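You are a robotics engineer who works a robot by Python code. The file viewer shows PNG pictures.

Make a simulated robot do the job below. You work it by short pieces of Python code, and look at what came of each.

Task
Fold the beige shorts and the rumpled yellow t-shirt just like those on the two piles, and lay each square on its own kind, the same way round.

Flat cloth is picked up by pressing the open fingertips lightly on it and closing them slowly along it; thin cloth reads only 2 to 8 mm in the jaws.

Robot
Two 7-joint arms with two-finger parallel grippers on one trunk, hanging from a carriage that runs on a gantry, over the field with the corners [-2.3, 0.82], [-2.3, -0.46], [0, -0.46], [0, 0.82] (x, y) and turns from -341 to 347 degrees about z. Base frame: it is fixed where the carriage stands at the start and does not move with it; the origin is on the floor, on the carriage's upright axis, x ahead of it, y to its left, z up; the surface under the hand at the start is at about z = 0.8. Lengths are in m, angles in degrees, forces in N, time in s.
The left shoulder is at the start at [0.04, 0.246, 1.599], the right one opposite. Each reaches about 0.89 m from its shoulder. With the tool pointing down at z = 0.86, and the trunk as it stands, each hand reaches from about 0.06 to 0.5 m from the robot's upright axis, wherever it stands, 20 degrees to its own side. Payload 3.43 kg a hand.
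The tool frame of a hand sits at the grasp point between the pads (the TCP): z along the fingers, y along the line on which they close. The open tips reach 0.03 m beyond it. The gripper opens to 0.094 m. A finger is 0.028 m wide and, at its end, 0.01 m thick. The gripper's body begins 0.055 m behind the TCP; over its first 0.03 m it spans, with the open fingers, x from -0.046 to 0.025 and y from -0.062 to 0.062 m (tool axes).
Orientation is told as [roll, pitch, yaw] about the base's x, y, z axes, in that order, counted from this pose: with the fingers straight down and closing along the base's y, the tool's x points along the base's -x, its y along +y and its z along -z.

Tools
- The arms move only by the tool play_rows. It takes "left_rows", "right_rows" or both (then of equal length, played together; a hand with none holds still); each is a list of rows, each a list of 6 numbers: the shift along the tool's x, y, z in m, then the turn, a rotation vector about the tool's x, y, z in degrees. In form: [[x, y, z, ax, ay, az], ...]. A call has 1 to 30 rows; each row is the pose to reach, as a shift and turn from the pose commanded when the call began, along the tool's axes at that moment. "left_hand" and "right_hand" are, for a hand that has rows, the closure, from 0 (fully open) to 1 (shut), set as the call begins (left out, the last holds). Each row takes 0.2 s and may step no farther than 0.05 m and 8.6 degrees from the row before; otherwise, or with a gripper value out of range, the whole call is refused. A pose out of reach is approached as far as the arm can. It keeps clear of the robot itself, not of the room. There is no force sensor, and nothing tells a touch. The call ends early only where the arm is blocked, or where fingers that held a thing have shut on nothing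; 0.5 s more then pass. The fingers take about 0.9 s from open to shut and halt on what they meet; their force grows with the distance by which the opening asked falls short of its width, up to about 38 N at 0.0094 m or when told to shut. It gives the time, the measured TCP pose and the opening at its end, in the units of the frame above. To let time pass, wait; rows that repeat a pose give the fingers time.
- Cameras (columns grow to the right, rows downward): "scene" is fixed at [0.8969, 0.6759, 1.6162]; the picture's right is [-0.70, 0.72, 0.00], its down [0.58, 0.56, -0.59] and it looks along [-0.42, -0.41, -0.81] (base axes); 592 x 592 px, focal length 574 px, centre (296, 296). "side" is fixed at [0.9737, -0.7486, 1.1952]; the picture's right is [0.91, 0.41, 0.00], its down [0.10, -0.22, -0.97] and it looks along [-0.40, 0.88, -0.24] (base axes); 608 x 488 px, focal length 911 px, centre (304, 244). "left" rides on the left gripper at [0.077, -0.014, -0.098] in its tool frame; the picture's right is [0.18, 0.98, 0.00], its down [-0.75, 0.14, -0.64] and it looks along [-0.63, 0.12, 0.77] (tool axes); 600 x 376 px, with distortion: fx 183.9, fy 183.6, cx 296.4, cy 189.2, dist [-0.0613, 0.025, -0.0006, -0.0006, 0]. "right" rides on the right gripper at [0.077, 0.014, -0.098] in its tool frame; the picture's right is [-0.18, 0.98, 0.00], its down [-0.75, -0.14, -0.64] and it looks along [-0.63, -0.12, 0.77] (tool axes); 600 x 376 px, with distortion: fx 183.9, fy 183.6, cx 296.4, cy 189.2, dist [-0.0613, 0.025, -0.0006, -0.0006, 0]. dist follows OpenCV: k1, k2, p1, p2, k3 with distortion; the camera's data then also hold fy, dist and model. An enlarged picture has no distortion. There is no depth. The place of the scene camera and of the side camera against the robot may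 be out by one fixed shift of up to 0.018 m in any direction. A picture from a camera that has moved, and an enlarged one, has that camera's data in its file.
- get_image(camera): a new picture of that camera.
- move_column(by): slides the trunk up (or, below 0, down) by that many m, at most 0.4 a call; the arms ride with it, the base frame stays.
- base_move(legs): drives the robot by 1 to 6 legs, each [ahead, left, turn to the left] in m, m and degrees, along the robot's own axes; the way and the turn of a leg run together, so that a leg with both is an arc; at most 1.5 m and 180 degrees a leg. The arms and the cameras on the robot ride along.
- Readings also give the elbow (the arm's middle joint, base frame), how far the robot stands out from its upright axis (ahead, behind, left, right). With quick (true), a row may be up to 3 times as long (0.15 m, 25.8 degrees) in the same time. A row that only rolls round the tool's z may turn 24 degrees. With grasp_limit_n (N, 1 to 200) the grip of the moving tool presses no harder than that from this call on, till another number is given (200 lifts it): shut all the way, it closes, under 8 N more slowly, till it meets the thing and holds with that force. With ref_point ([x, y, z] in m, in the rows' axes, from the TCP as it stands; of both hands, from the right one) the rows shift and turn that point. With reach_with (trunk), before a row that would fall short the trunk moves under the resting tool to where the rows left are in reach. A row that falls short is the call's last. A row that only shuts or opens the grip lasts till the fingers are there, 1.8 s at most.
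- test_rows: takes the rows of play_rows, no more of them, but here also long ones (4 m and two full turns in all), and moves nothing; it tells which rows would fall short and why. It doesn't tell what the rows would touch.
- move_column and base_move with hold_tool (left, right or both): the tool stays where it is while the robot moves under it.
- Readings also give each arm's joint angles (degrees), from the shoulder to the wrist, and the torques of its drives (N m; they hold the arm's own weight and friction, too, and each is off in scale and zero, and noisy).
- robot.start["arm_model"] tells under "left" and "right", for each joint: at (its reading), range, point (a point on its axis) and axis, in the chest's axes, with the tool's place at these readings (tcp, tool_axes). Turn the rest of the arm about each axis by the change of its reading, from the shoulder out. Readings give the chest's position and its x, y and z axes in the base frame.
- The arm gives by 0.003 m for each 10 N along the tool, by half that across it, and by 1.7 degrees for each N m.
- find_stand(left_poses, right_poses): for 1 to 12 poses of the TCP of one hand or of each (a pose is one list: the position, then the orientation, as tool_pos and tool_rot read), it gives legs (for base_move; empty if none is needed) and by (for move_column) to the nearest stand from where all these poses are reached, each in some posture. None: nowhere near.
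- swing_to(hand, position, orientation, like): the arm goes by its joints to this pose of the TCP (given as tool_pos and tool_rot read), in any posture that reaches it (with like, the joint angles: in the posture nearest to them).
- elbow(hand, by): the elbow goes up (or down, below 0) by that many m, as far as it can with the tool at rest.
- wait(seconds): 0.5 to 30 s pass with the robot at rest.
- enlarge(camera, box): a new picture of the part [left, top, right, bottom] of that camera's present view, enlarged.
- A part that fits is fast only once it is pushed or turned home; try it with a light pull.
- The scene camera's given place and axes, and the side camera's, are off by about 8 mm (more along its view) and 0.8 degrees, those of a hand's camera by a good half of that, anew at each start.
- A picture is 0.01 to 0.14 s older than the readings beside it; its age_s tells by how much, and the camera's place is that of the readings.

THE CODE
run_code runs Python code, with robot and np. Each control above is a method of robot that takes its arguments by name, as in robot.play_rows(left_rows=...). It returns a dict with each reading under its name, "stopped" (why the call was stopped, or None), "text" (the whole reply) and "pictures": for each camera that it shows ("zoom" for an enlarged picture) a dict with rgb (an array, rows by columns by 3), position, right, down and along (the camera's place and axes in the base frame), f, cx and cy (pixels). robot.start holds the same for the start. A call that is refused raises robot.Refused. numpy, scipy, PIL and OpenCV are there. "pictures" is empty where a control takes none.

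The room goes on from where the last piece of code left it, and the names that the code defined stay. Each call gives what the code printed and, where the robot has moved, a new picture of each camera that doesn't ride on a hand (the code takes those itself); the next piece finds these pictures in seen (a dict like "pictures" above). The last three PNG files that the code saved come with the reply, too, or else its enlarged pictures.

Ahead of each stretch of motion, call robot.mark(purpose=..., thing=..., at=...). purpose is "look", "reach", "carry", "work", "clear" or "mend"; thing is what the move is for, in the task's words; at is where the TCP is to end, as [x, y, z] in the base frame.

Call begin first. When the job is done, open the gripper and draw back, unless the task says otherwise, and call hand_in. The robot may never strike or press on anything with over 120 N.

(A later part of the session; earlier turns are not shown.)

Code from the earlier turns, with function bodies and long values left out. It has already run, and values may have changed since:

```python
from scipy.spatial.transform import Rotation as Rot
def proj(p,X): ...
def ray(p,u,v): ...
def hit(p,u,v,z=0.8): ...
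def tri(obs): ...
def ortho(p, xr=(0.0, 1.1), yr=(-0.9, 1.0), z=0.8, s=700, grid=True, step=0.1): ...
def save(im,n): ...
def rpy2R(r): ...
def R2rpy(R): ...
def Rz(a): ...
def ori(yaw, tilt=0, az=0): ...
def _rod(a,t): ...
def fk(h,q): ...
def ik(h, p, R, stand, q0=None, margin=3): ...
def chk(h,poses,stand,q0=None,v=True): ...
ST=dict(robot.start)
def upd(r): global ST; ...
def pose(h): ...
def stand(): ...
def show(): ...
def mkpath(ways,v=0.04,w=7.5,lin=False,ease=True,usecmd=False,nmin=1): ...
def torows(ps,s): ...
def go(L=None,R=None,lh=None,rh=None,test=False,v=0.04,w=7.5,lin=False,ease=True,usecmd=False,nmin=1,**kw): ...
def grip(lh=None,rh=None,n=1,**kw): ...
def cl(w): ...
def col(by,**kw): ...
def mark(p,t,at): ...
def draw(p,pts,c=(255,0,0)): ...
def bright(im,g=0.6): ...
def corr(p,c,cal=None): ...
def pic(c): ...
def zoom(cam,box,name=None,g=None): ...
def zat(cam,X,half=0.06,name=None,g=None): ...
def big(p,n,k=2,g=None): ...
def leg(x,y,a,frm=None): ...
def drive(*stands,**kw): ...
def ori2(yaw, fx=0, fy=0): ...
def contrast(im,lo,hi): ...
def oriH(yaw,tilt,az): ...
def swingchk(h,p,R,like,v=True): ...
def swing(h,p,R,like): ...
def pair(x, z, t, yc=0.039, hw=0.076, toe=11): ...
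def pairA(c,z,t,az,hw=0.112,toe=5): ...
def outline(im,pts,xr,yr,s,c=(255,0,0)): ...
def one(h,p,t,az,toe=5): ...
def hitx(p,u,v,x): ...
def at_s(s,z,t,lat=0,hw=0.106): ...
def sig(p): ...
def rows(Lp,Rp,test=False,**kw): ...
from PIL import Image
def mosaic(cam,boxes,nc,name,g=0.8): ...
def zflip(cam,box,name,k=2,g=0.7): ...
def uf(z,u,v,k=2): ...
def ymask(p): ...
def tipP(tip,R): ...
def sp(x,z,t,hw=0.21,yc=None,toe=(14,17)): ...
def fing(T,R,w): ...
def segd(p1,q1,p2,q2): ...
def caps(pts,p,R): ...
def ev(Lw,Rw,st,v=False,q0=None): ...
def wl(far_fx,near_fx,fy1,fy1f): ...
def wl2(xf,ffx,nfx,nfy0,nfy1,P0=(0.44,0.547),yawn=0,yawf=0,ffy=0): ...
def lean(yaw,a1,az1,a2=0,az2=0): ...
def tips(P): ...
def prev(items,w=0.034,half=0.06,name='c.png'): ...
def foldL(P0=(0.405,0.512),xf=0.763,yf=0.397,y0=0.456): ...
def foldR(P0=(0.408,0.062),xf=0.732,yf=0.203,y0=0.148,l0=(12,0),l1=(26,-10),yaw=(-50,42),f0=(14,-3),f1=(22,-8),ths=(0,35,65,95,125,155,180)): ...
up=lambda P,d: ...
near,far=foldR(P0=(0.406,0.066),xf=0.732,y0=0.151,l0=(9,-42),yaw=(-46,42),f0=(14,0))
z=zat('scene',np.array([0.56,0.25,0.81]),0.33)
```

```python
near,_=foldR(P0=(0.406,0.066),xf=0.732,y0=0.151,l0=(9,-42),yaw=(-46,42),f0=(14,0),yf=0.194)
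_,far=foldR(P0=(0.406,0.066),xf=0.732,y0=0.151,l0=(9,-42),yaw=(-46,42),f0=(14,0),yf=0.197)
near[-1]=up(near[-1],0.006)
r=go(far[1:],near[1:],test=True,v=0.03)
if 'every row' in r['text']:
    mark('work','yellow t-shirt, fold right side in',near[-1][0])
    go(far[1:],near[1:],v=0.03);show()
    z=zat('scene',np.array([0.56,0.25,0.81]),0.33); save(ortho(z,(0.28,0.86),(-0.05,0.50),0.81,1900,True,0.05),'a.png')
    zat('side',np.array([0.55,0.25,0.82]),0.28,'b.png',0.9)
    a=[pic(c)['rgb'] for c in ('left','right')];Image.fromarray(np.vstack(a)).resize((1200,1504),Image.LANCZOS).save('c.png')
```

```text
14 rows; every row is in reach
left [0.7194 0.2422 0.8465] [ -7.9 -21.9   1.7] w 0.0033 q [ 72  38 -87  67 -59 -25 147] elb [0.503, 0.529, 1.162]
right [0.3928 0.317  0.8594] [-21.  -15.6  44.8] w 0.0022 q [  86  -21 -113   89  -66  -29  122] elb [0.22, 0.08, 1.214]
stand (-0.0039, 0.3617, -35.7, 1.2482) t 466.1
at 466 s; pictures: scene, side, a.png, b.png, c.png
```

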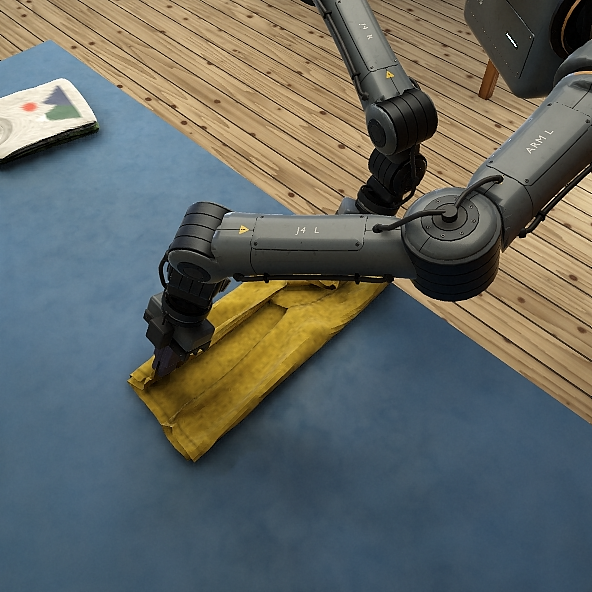

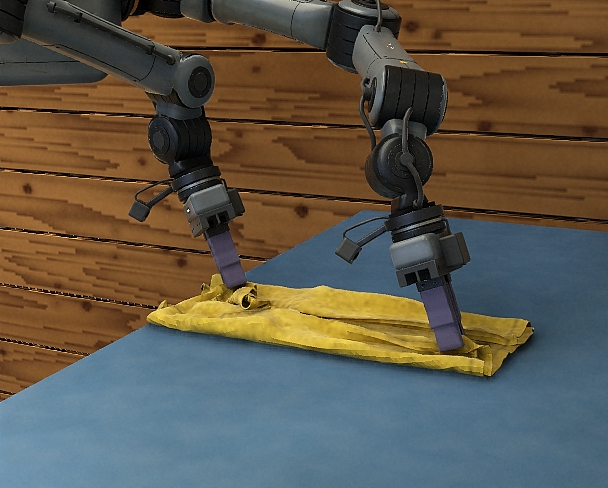

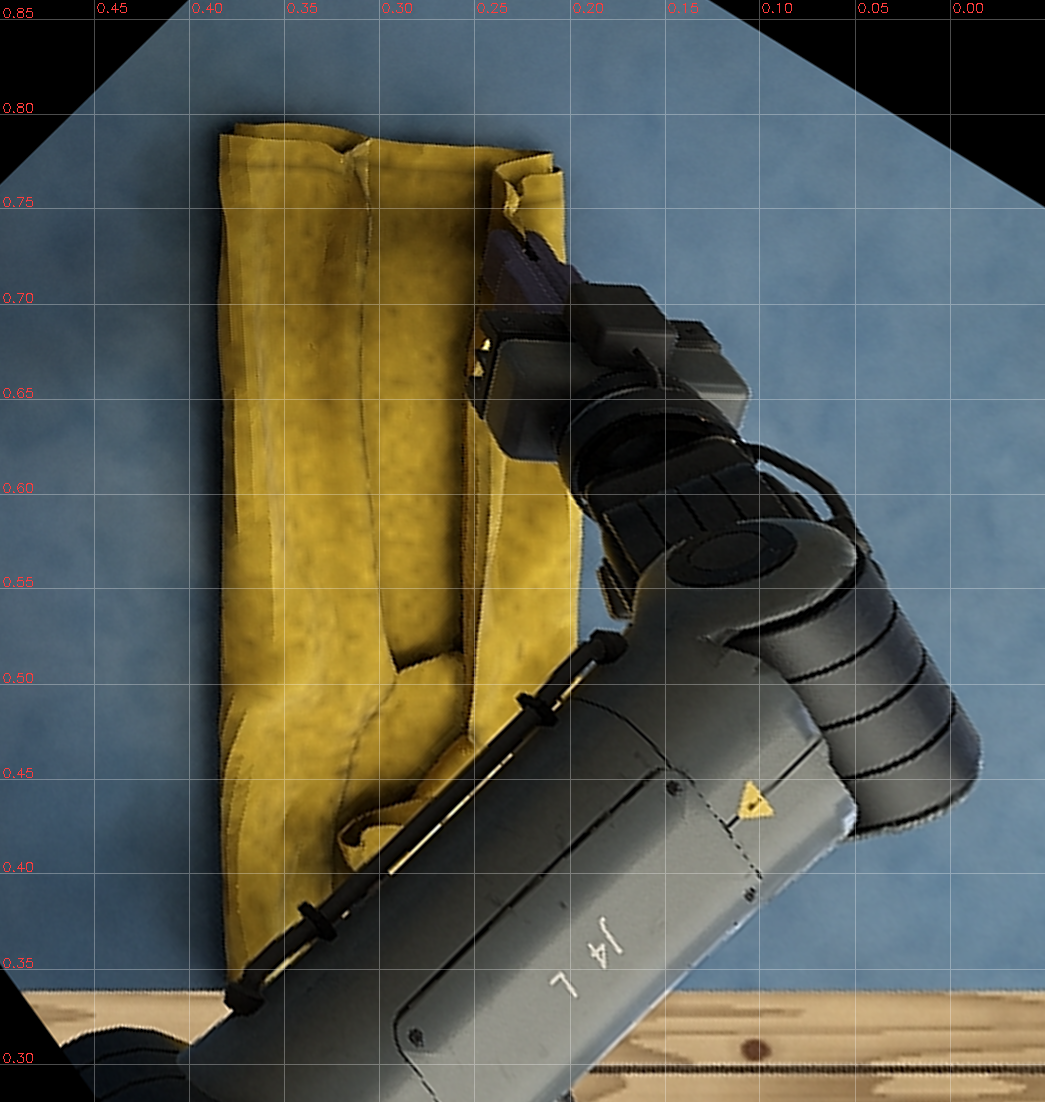

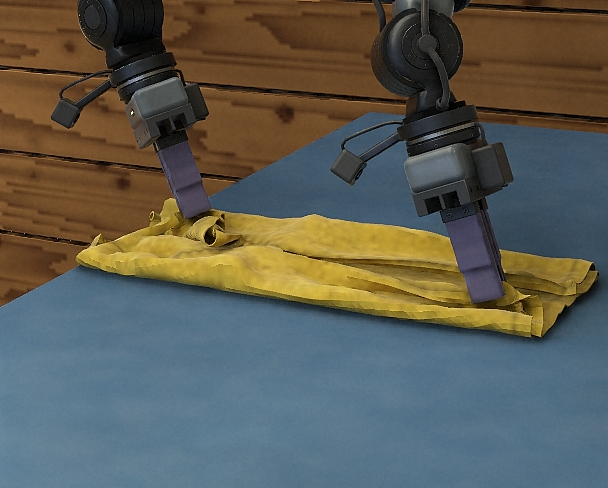

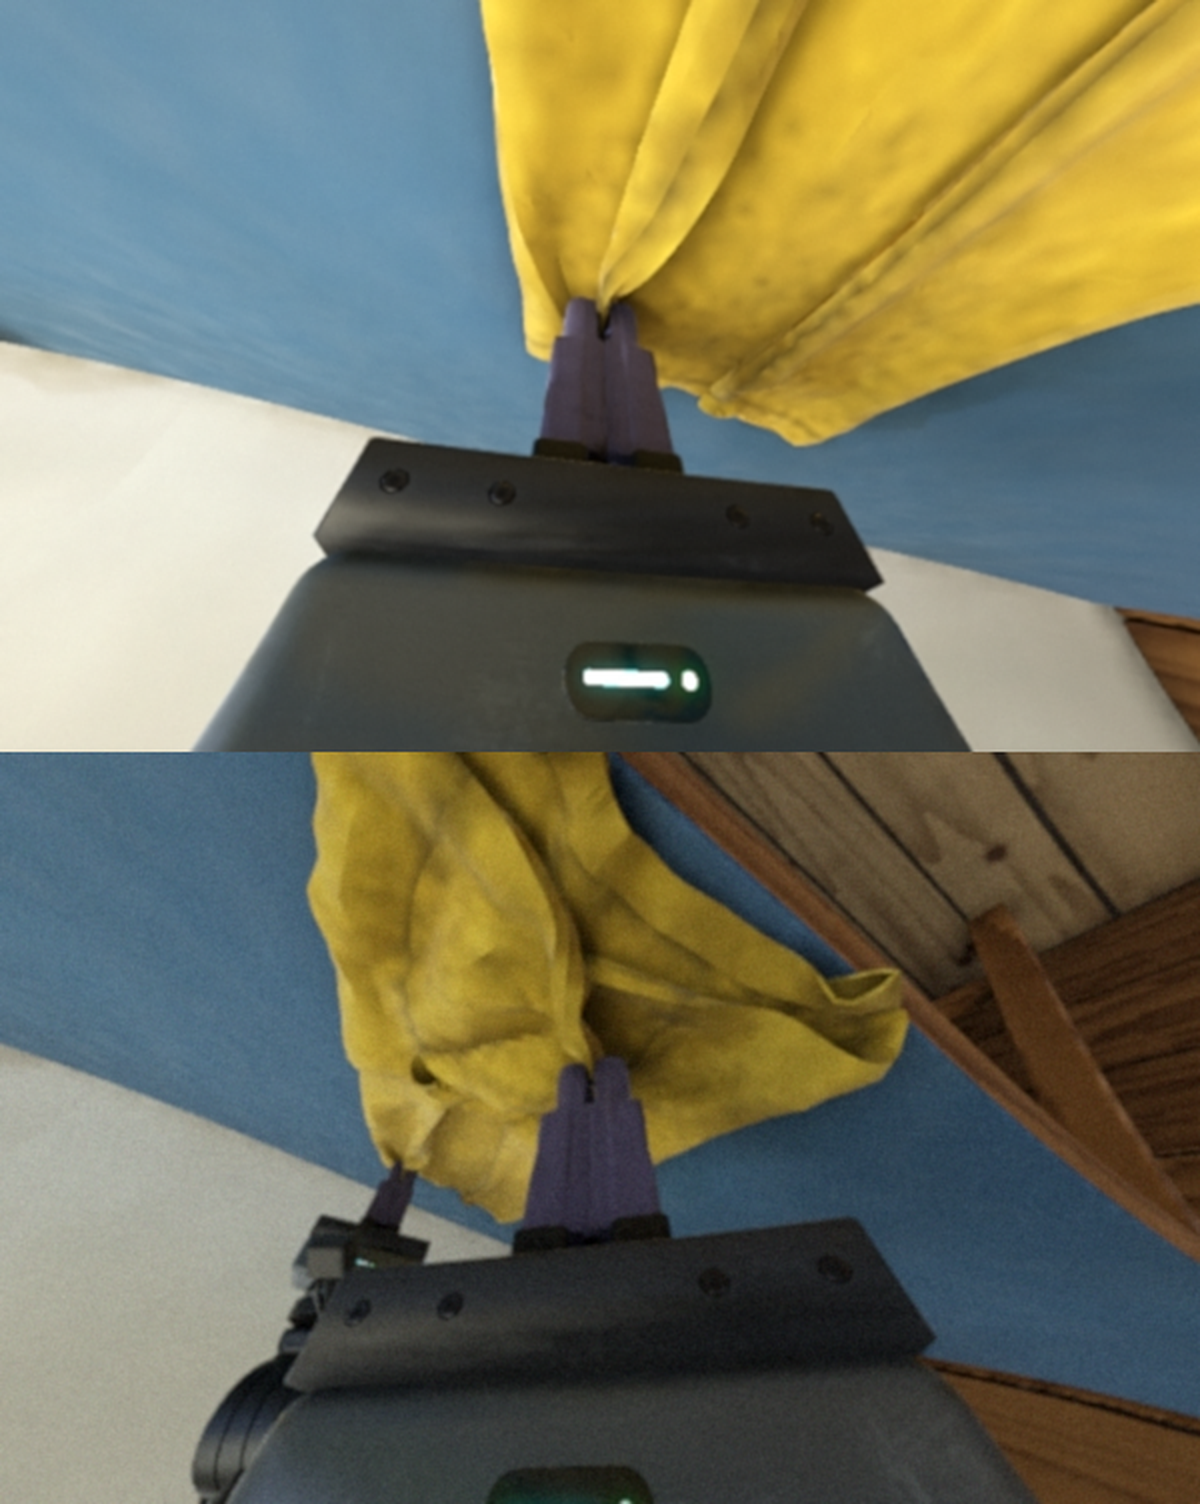

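```python
z=zat('side',np.array([0.55,0.25,0.82]),0.28); save(ortho(z,(0.28,0.86),(0.1,0.45),0.806,1500,True,0.05),'a.png')
z=zat('side',np.array([0.42,0.27,0.83]),0.11);big(z,'b.png',2,0.9)
z=zat('right',np.array([0.42,0.27,0.83]),0.13);big(z,'c.png',2,0.8)
```

```text
at 466 s; pictures: a.png, b.png, c.png
```

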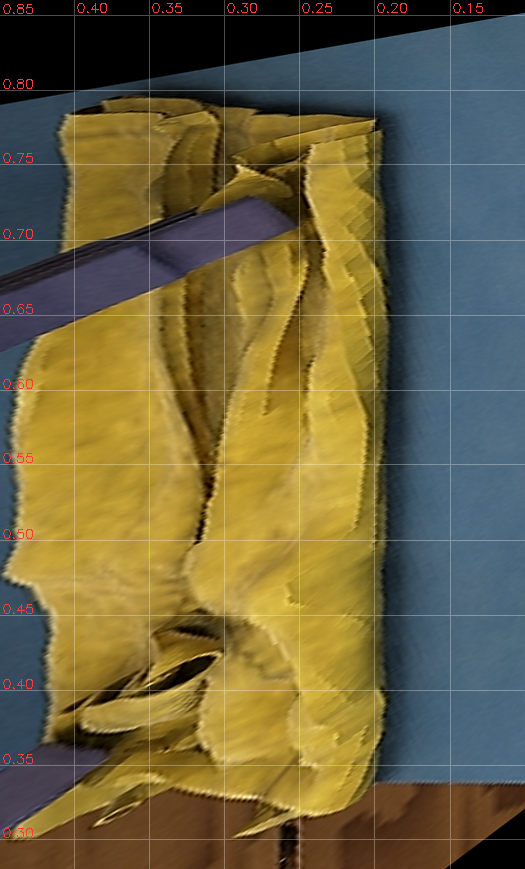

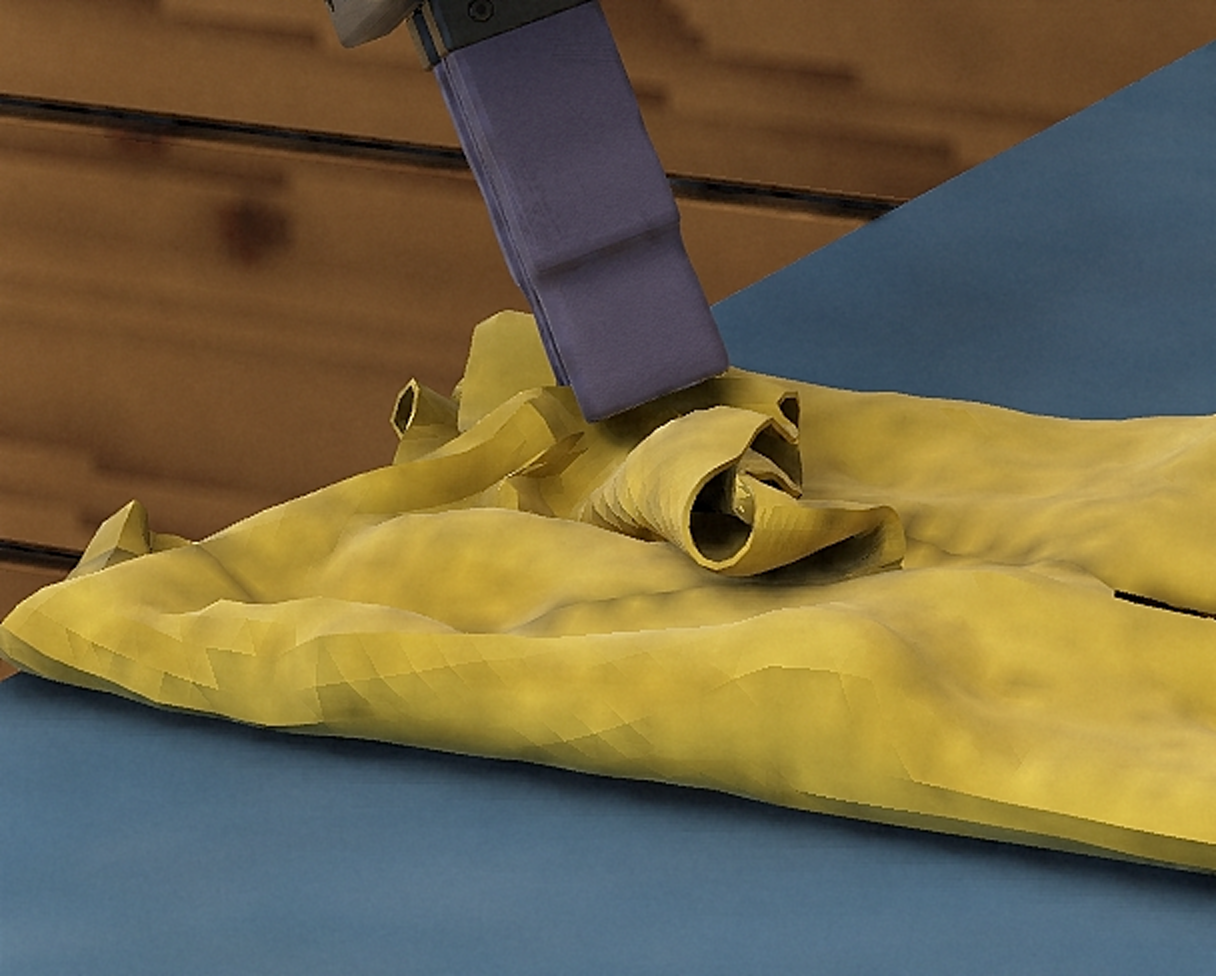

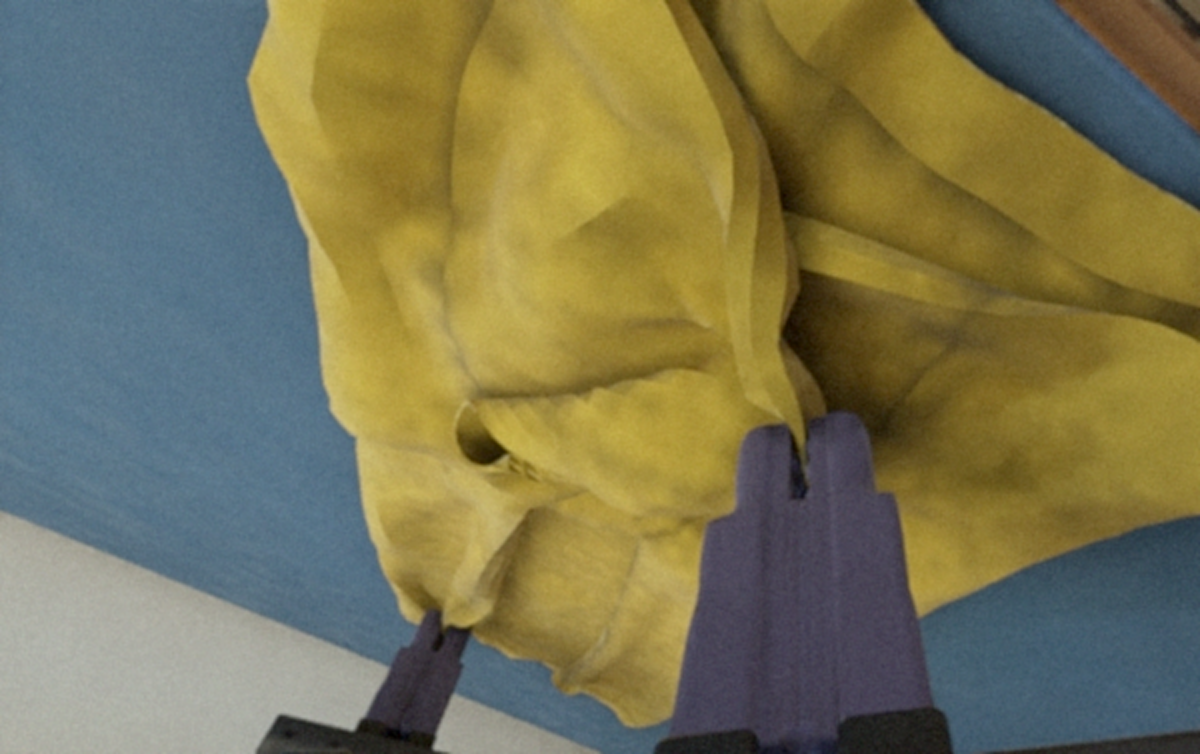

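```python
Lp,LR=pose('left');Rp,RR=pose('right')
mark('clear','yellow t-shirt',Rp+np.array([0.01,0.04,0.07]))
a=np.array
go([(Lp+a([0,0.010,0.0]),LR)],[(Rp+a([0.0,0.008,0.0]),RR)],lh=cl(0.024),rh=cl(0.024),nmin=4)
Lw=[(Lp+a([0,0.028,0.003]),LR),(Lp+a([-0.005,0.04,0.03]),LR),(Lp+a([-0.03,0.06,0.08]),LR)]
Rw=[(Rp+a([0.004,0.028,0.002]),RR),(Rp+a([0.006,0.04,0.025]),RR),(Rp+a([0.0,0.03,0.07]),RR)]
r=go(Lw,Rw,test=True,v=0.025)
if 'every row' in r['text']: go(Lw,Rw,v=0.025)
show()
z=zat('side',np.array([0.55,0.25,0.82]),0.28);big(z,'b.png',2,0.9)
z=zat('scene',np.array([0.56,0.25,0.81]),0.33); save(ortho(z,(0.28,0.86),(0.05,0.50),0.81,1900,True,0.05),'a.png')
a_=[pic(c)['rgb'] for c in ('left','right')];Image.fromarray(np.vstack(a_)).resize((1200,1504),Image.LANCZOS).save('c.png')
```

```text
6 rows; every row is in reach
left [0.6896 0.3035 0.9271] [ -8.  -22.    1.7] w 0.0244 q [ 76  52 -83  88 -70 -26 156] elb [0.503, 0.609, 1.199]
right [0.3925 0.3472 0.9298] [-20.9 -15.7  44.9] w 0.0241 q [  86  -23 -100   90  -80  -30  124] elb [0.222, 0.092, 1.221]
stand (-0.0039, 0.3617, -35.7, 1.2499) t 469.1
at 469 s; pictures: scene, side, b.png, a.png, c.png
```

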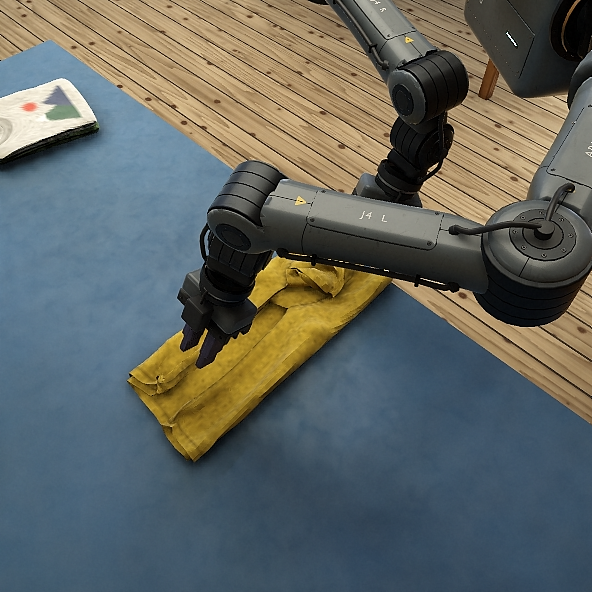

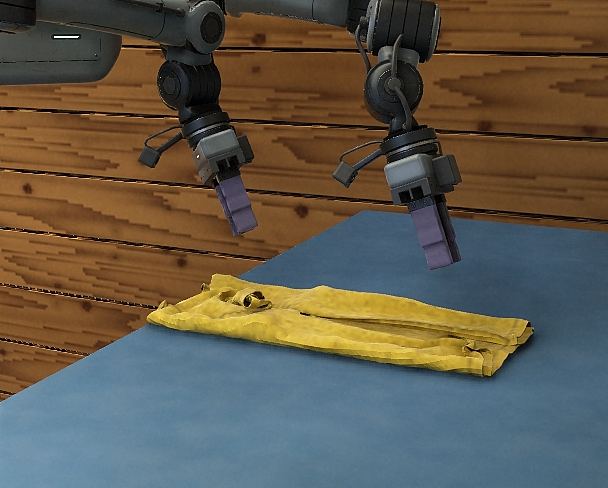

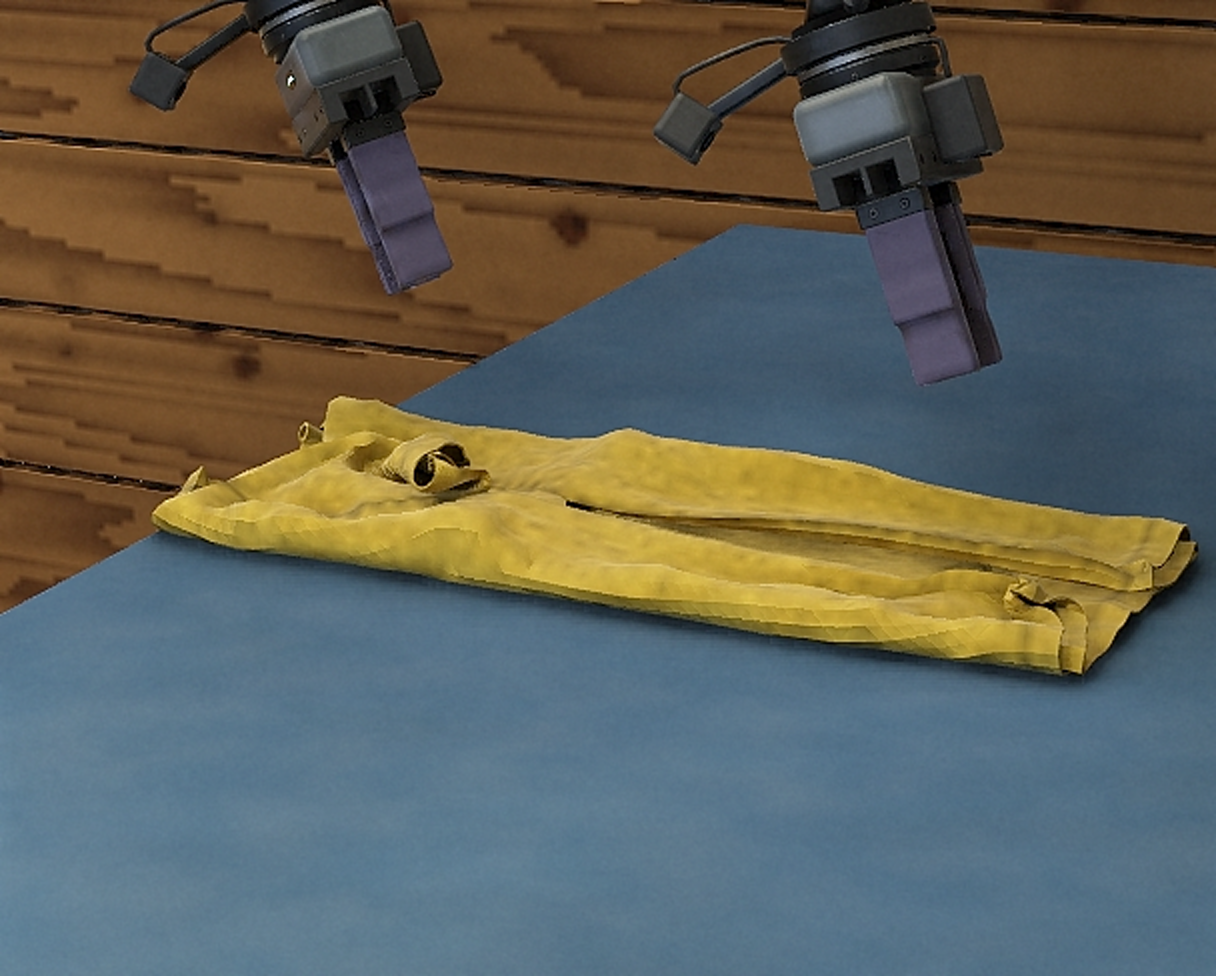

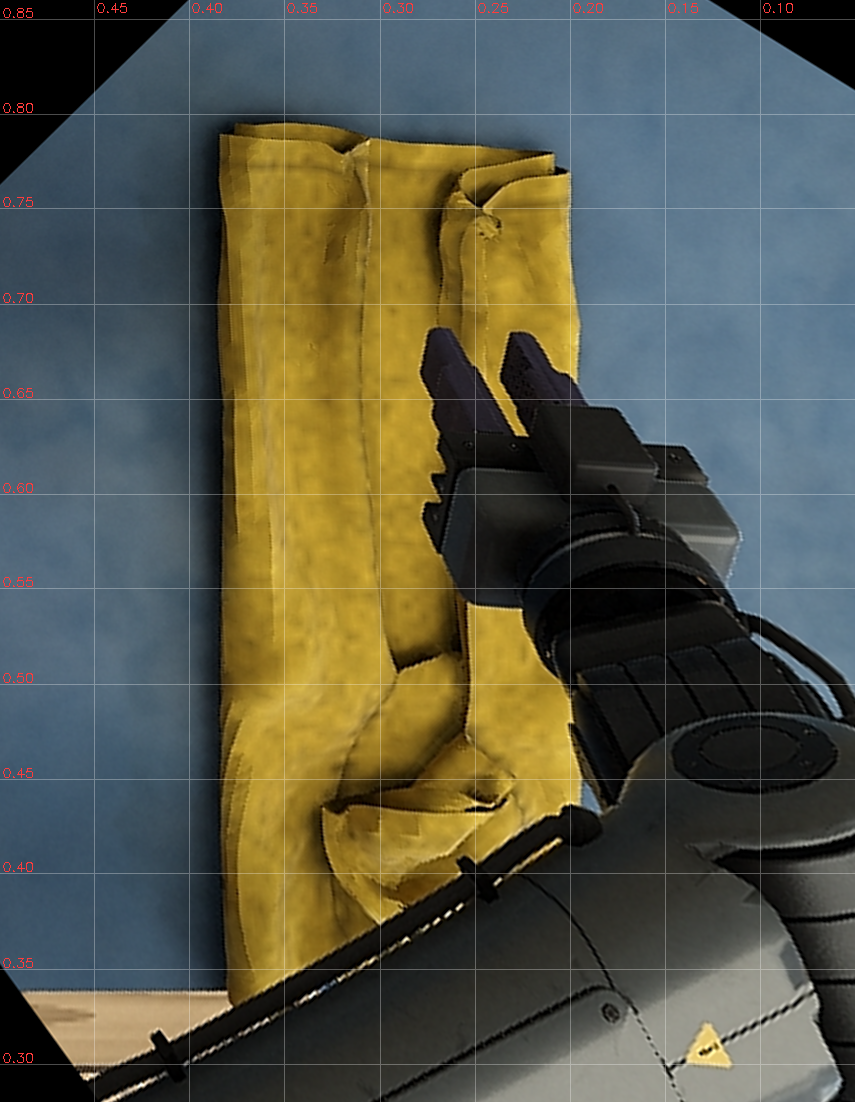

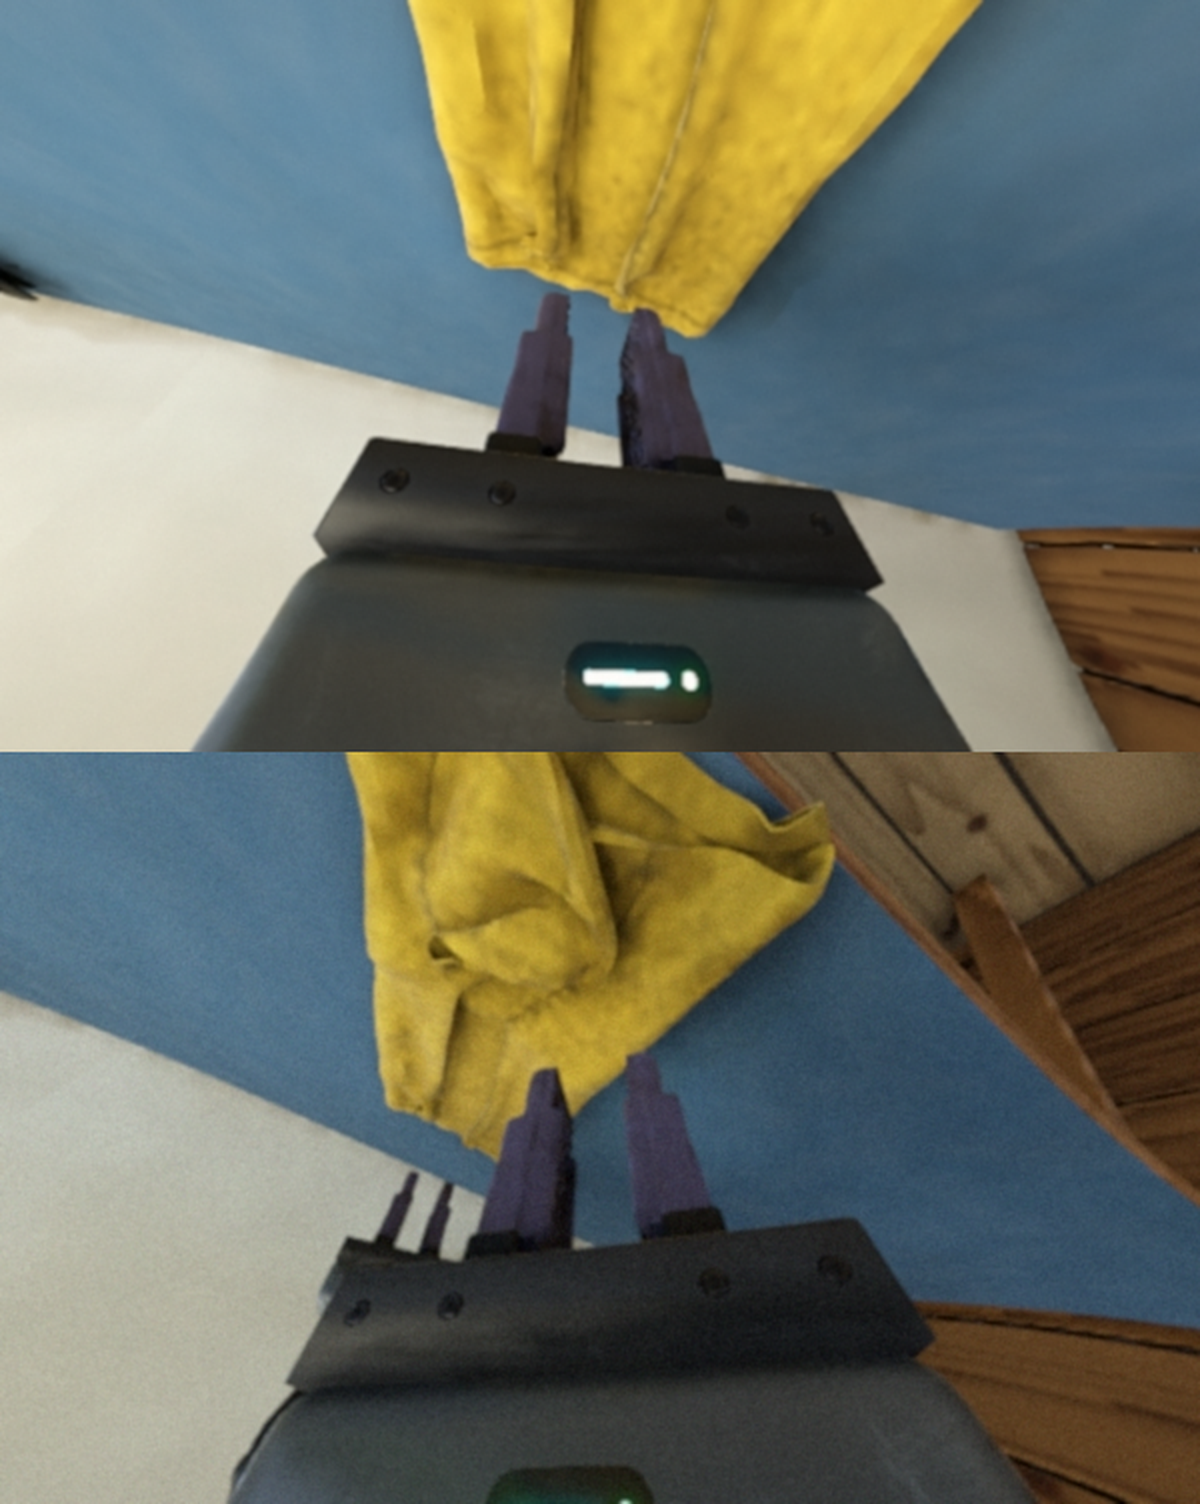

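```python
z=zat('side',np.array([0.42,0.27,0.83]),0.09);big(z,'a.png',2,0.9)
z=zat('right',np.array([0.42,0.28,0.83]),0.10);big(z,'b.png',2,0.8)
z=zat('scene',np.array([0.43,0.28,0.83]),0.09);big(z,'c.png',2,0.8)
```

```text
at 469 s; pictures: a.png, b.png, c.png
```

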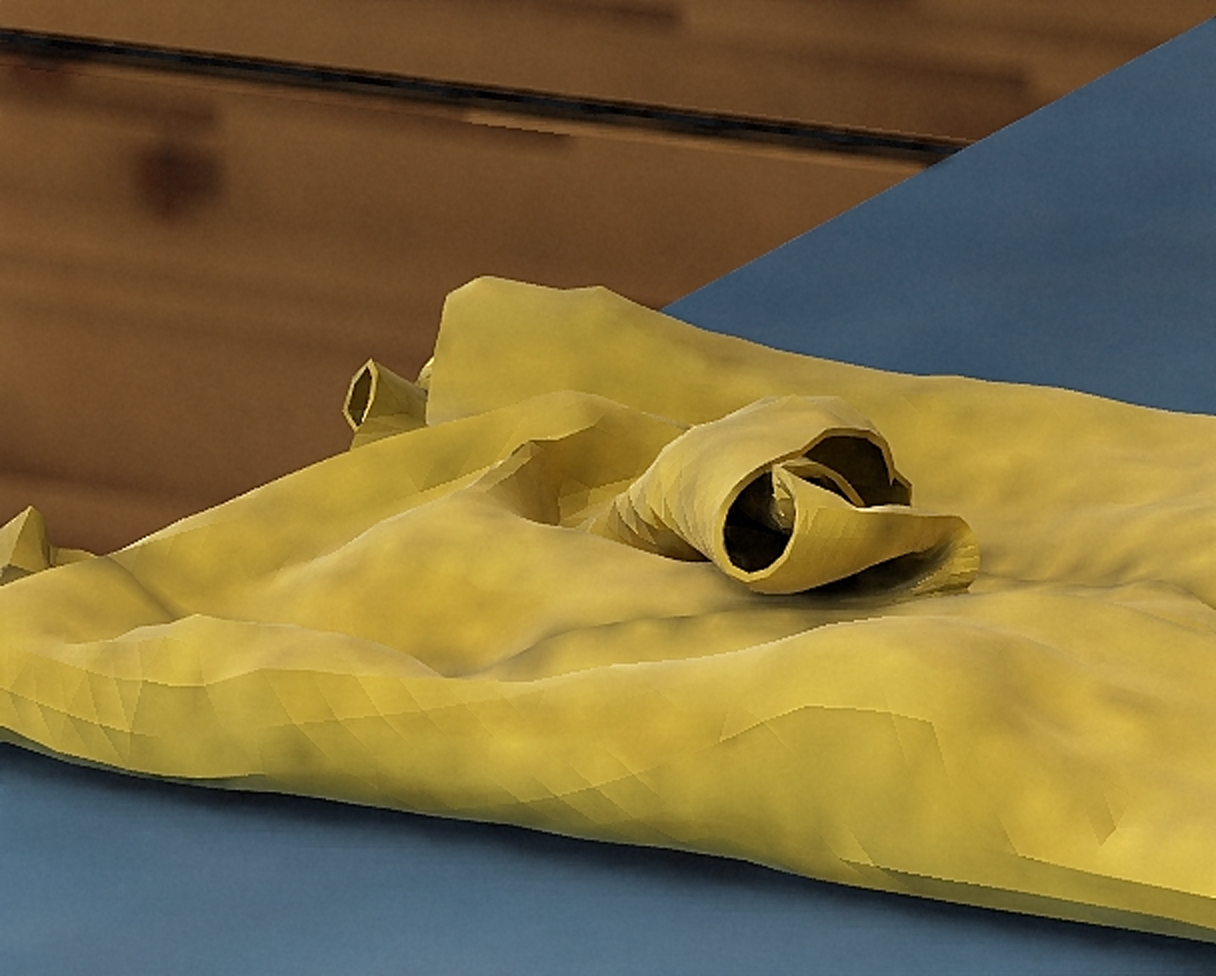

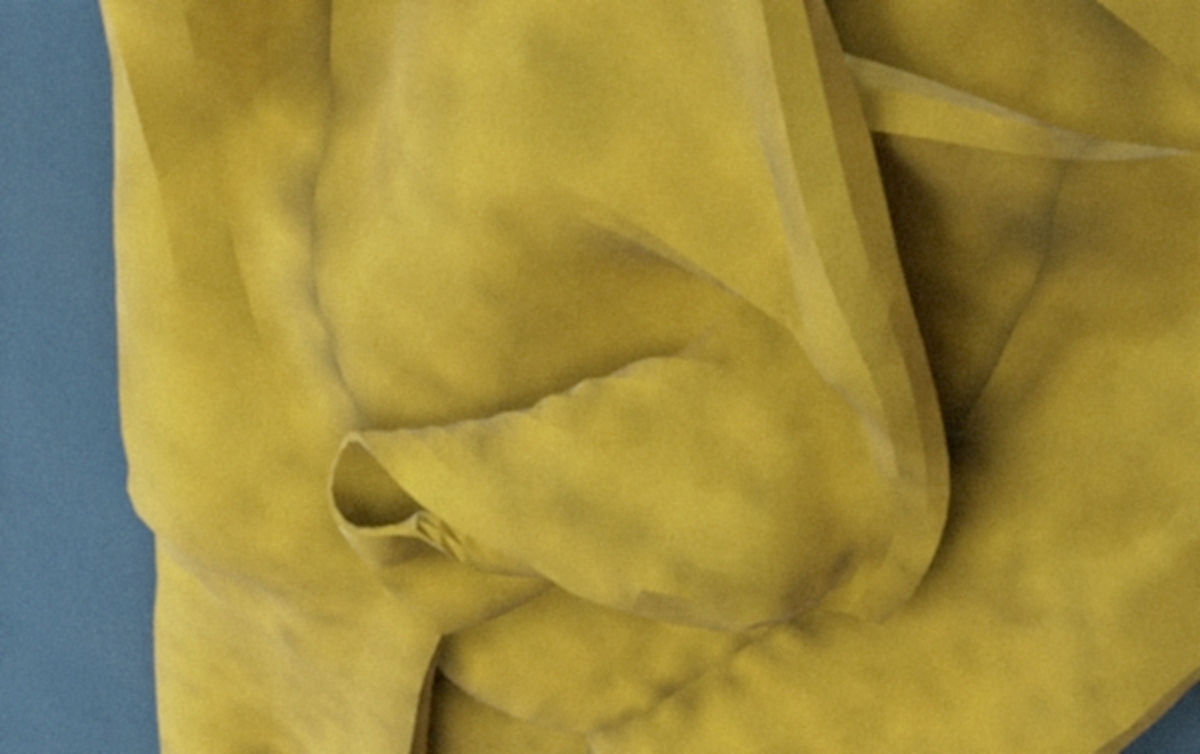

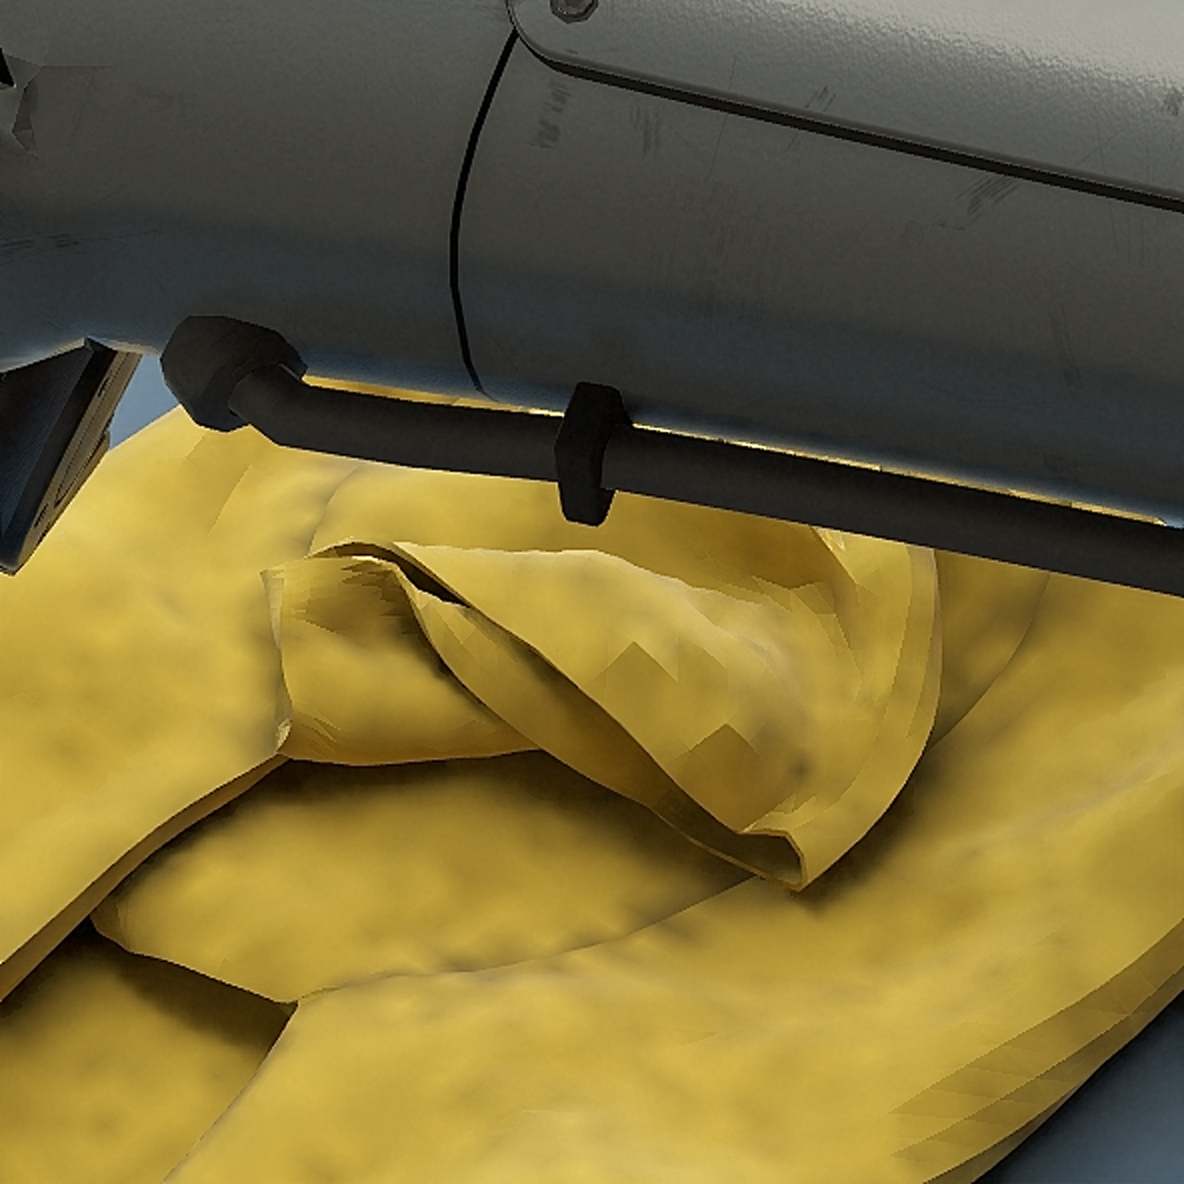

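```python
show()
zs=zat('side',np.array([0.42,0.27,0.83]),0.09);zr=zat('right',np.array([0.42,0.28,0.83]),0.10);zc=zat('scene',np.array([0.43,0.28,0.83]),0.09)
h=lambda p,u,v:(p,u/2,v/2)
print('loop',tri([h(zs,745,580),h(zr,335,490)]),tri([h(zs,745,580),h(zc,312,555)]))
print('ucorner',tri([h(zs,965,518),h(zc,265,572)]))
print('armpit',tri([h(zs,972,585),h(zc,283,750)]),tri([h(zr,440,637),h(zc,283,755)]))
print('top corner',tri([h(zr,875,618),h(zc,803,888)]))
print('crest',tri([h(zs,820,398),h(zc,660,700)]))
save(ortho(zc,(0.34,0.54),(0.18,0.38),0.83,5000,True,0.02),'a.png')
```

```text
left [0.6896 0.3035 0.9271] [ -8.  -22.    1.7] w 0.0244 q [ 76  52 -83  88 -70 -26 156] elb [0.503, 0.609, 1.199]
right [0.3925 0.3472 0.9298] [-20.9 -15.7  44.9] w 0.0241 q [  86  -23 -100   90  -80  -30  124] elb [0.222, 0.092, 1.221]
stand (-0.0039, 0.3617, -35.7, 1.2499) t 469.1
loop (array([0.4612, 0.2422, 0.8332]), [array([14.1, -9.6]), array([ -3.2, -16.4])]) (array([0.4552, 0.2434, 0.8297]), [array([-2.5, -1.8]), array([-1.2,  2.6])])
ucorner (array([0.479 , 0.2527, 0.844 ]), [array([-24.1, -17.2]), array([-11.9,  25.7])])
armpit (array([0.4819, 0.2641, 0.8258]), [array([-0.3, -0.2]), array([-0.1,  0.3])]) (array([0.4863, 0.2672, 0.8332]), [array([3.9, 0.6]), array([-3.4, -3.2])])
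top corner (array([0.4403, 0.3329, 0.8163]), [array([0.3, 0. ]), array([-0.3, -0.1])])
crest (array([0.4395, 0.3027, 0.8371]), [array([5.1, 3.6]), array([ 2.5, -5.7])])
at 469 s; pictures: a.png
```

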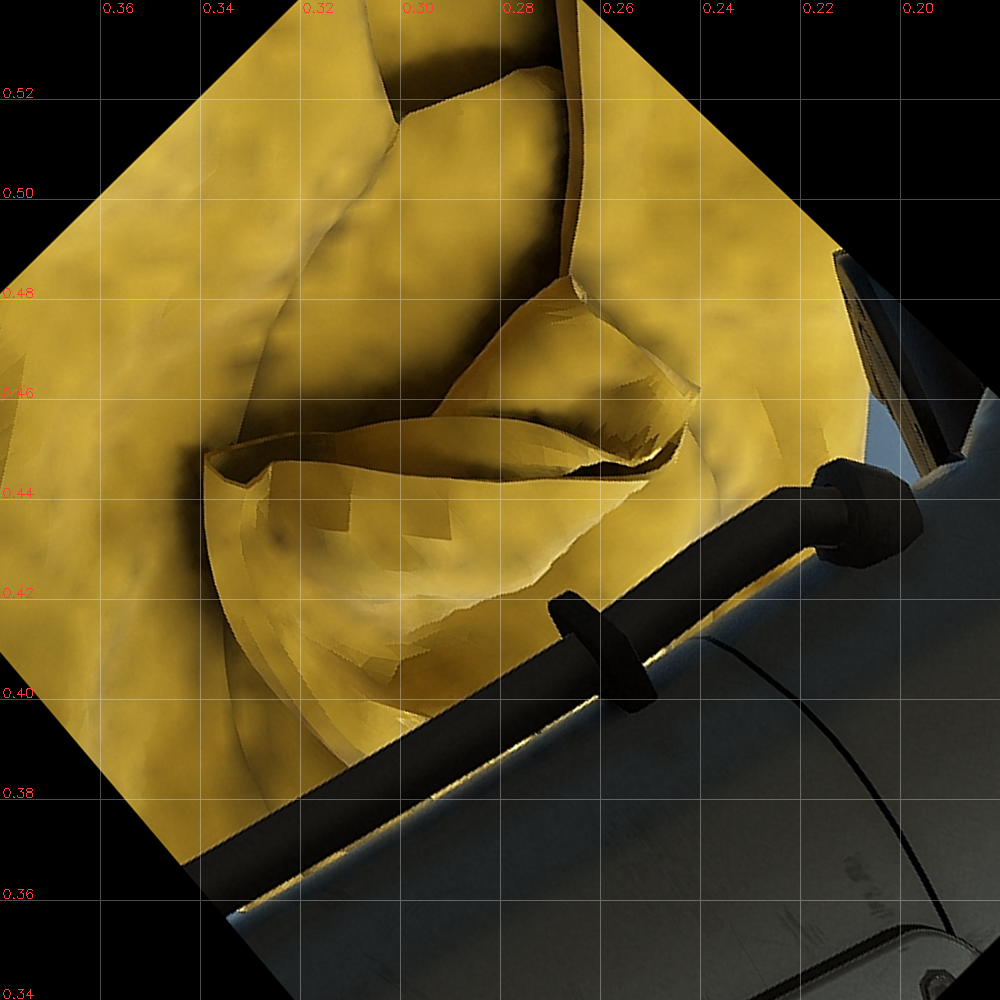

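```python
def hp(xl,xr,z,t,yl=0.369,yr=0.213,yaw=45,toe=14):
    # two-hand fingertip poses: pitch t toward +x, toe-in, jaws' yaw
    Ry=Rot.from_euler('y',-t,degrees=True).as_matrix()
    return tipP((xl,yl,z),Ry@ori(-yaw,toe,-90)),tipP((xr,yr,z),Ry@ori(yaw,toe,90))
def qnow(): return {h:list(ST[h+'_joints']) if h+'_joints' in ST else None for h in ('left','right')}
print([k for k in ST.keys()])
q0={'left':[76,52,-83,88,-70,-26,156],'right':[86,-23,-100,90,-80,-30,124]}
for zc_ in (1.2,1.25,1.3):
  for t,toe in ((10,10),(14,14),(18,18)):
    W=[hp(0.405,0.405,0.806,8),hp(0.368,0.368,0.806,8),hp(0.55,0.55,0.87,12),hp(0.742,0.727,0.8035,t,toe=toe)]
    print(zc_,t,np.round(ev([w[0] for w in W],[w[1] for w in W],(-0.002,0.29,0,zc_),q0=q0),3))
W=[hp(0.405,0.405,0.806,8),hp(0.368,0.368,0.806,8),hp(0.55,0.55,0.87,12),hp(0.742,0.727,0.8035,14),hp(0.68,0.67,0.93,25,yaw=55),hp(0.53,0.53,1.0,35,yaw=70),hp(0.39,0.39,0.94,45,yaw=80),hp(0.315,0.315,0.835,50,yaw=90)]
ev([w[0] for w in W],[w[1] for w in W],(-0.002,0.29,0,1.25),q0=q0,v=True)
```

```text
['stopped', 'text', 'time_s', 'left_tool_pos', 'left_tool_rot', 'left_width', 'left_joint angles', 'left_joint torques', 'left_elbow', 'right_tool_pos', 'right_tool_rot', 'right_width', 'right_joint angles', 'right_joint torques', 'right_elbow', 'trunk travel left (down, up)', 'robot x, y, heading', 'stands out', 'chest position', 'chest axes', 'pictures', 'arm_model', "left joints allow a turn about the tool's z of", "right joints allow a turn about the tool's z of", 'left hand out of reach, approached as far as the arm can']
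1.2 10 [0.017 0.075 3.   ]
1.2 14 [0.    0.088 4.238]
1.2 18 [ 0.     0.088 11.832]
1.25 10 [0.029 0.075 3.   ]
1.25 14 [0.011 0.088 3.   ]
1.25 18 [ 0.     0.088 10.351]
1.3 10 [0.044 0.075 3.   ]
1.3 14 [0.028 0.088 3.   ]
1.3 18 [0.013 0.088 3.   ]
left [0.401 0.376 0.835] [ 69  37 -94 112 -63 -25 111] 0.000 [0.31 0.72 1.14]
right [0.401 0.206 0.835] [  75   36 -103  113  -58  -22  113] 0.000 [ 0.32 -0.13  1.17]
  clear 0.088
left [0.364 0.376 0.835] [ 67  39 -95 118 -64 -29 115] 0.000 [0.3  0.72 1.14]
right [0.364 0.206 0.835] [  74   37 -104  119  -58  -26  117] 0.000 [ 0.31 -0.14  1.16]
  clear 0.088
left [0.544 0.376 0.898] [ 78  30 -90  90 -65 -13  99] 0.000 [0.34 0.68 1.19]
right [0.544 0.206 0.898] [ 84  30 -99  91 -60  -9 103] 0.000 [ 0.35 -0.1   1.21]
  clear 0.088
left [0.735 0.376 0.832] [  77   -8 -144   13  -29   42  104] 0.008 [0.36 0.47 1.15]
right [0.72  0.206 0.832] [  81   -5 -143   22  -28   38  106] 0.000 [0.36 0.09 1.17]
  clear 0.089
left [0.668 0.376 0.956] [ 82  24 -86  71 -60 -14  74] 0.000 [0.36 0.64 1.21]
right [0.658 0.206 0.956] [  97   22 -114   78  -45   -2   90] 0.000 [ 0.36 -0.06  1.28]
  clear 0.089
left [0.513 0.376 1.024] [ 85  39 -84 118 -70 -32  87] 0.000 [0.32 0.73 1.23]
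right [0.513 0.206 1.024] [ 103   37 -107  120  -56  -27   93] 0.000 [ 0.32 -0.13  1.31]
  clear 0.088
left [0.369 0.376 0.961] [  88   28 -110  141  -81  -64  117] 0.004 [0.35 0.67 1.23]
right [0.369 0.206 0.961] [  89   27 -111  141  -81  -63  119] 0.003 [ 0.35 -0.08  1.24]
  clear 0.088
left [0.293 0.376 0.854] [  64   26 -120  134  -73  -96   99] 0.000 [0.32 0.66 1.1 ]
right [0.293 0.206 0.854] [  65   26 -120  134  -72  -96   99] 0.000 [ 0.32 -0.08  1.1 ]
  clear 0.088
at 469 s; pictures: none, as the robot has not moved
```

```python
Rs=lean(42,10,-20)
W=[tipP(p,Rs) for p in [(0.425,0.225,0.868),(0.434,0.219,0.828),(0.462,0.258,0.828),(0.487,0.298,0.826),(0.503,0.325,0.828),(0.505,0.33,0.86)]]
W.append(tipP((0.47,0.27,0.90),hp(0,0,0,8)[1][1]))
r=go(R=W,test=True,v=0.03)
if 'every row' in r['text']:
    mark('work','yellow t-shirt, smooth right sleeve',W[4][0])
    go(R=W[:2],rh=1,v=0.04);go(R=W[2:],v=0.025)
show()
z=zat('side',np.array([0.45,0.27,0.83]),0.15);big(z,'a.png',2,0.9)
z=zat('right',np.array([0.44,0.28,0.83]),0.14);big(z,'b.png',2,0.8)
z=zat('scene',np.array([0.56,0.25,0.81]),0.33); save(ortho(z,(0.28,0.86),(0.05,0.50),0.81,1900,True,0.05),'c.png')
```

```text
16 rows; right hand would fall short: row 10, 11, 12, 13 (row 10: joint 2 at its end (1 is at the shoulder); short by 0.028 m and 0.0 degrees; another posture of the arm reaches the last pose; with reach_with the robot looks for a place from which the rows are in reach)
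left [0.6896 0.3035 0.9271] [ -8.  -22.    1.7] w 0.0244 q [ 76  52 -83  88 -70 -26 156] elb [0.503, 0.609, 1.199]
right [0.3925 0.3472 0.9298] [-20.9 -15.7  44.9] w 0.0241 q [  86  -23 -100   90  -80  -30  124] elb [0.222, 0.092, 1.221]
stand (-0.0039, 0.3617, -35.7, 1.2499) t 469.1
at 469 s; pictures: scene, side, a.png, b.png, c.png
```

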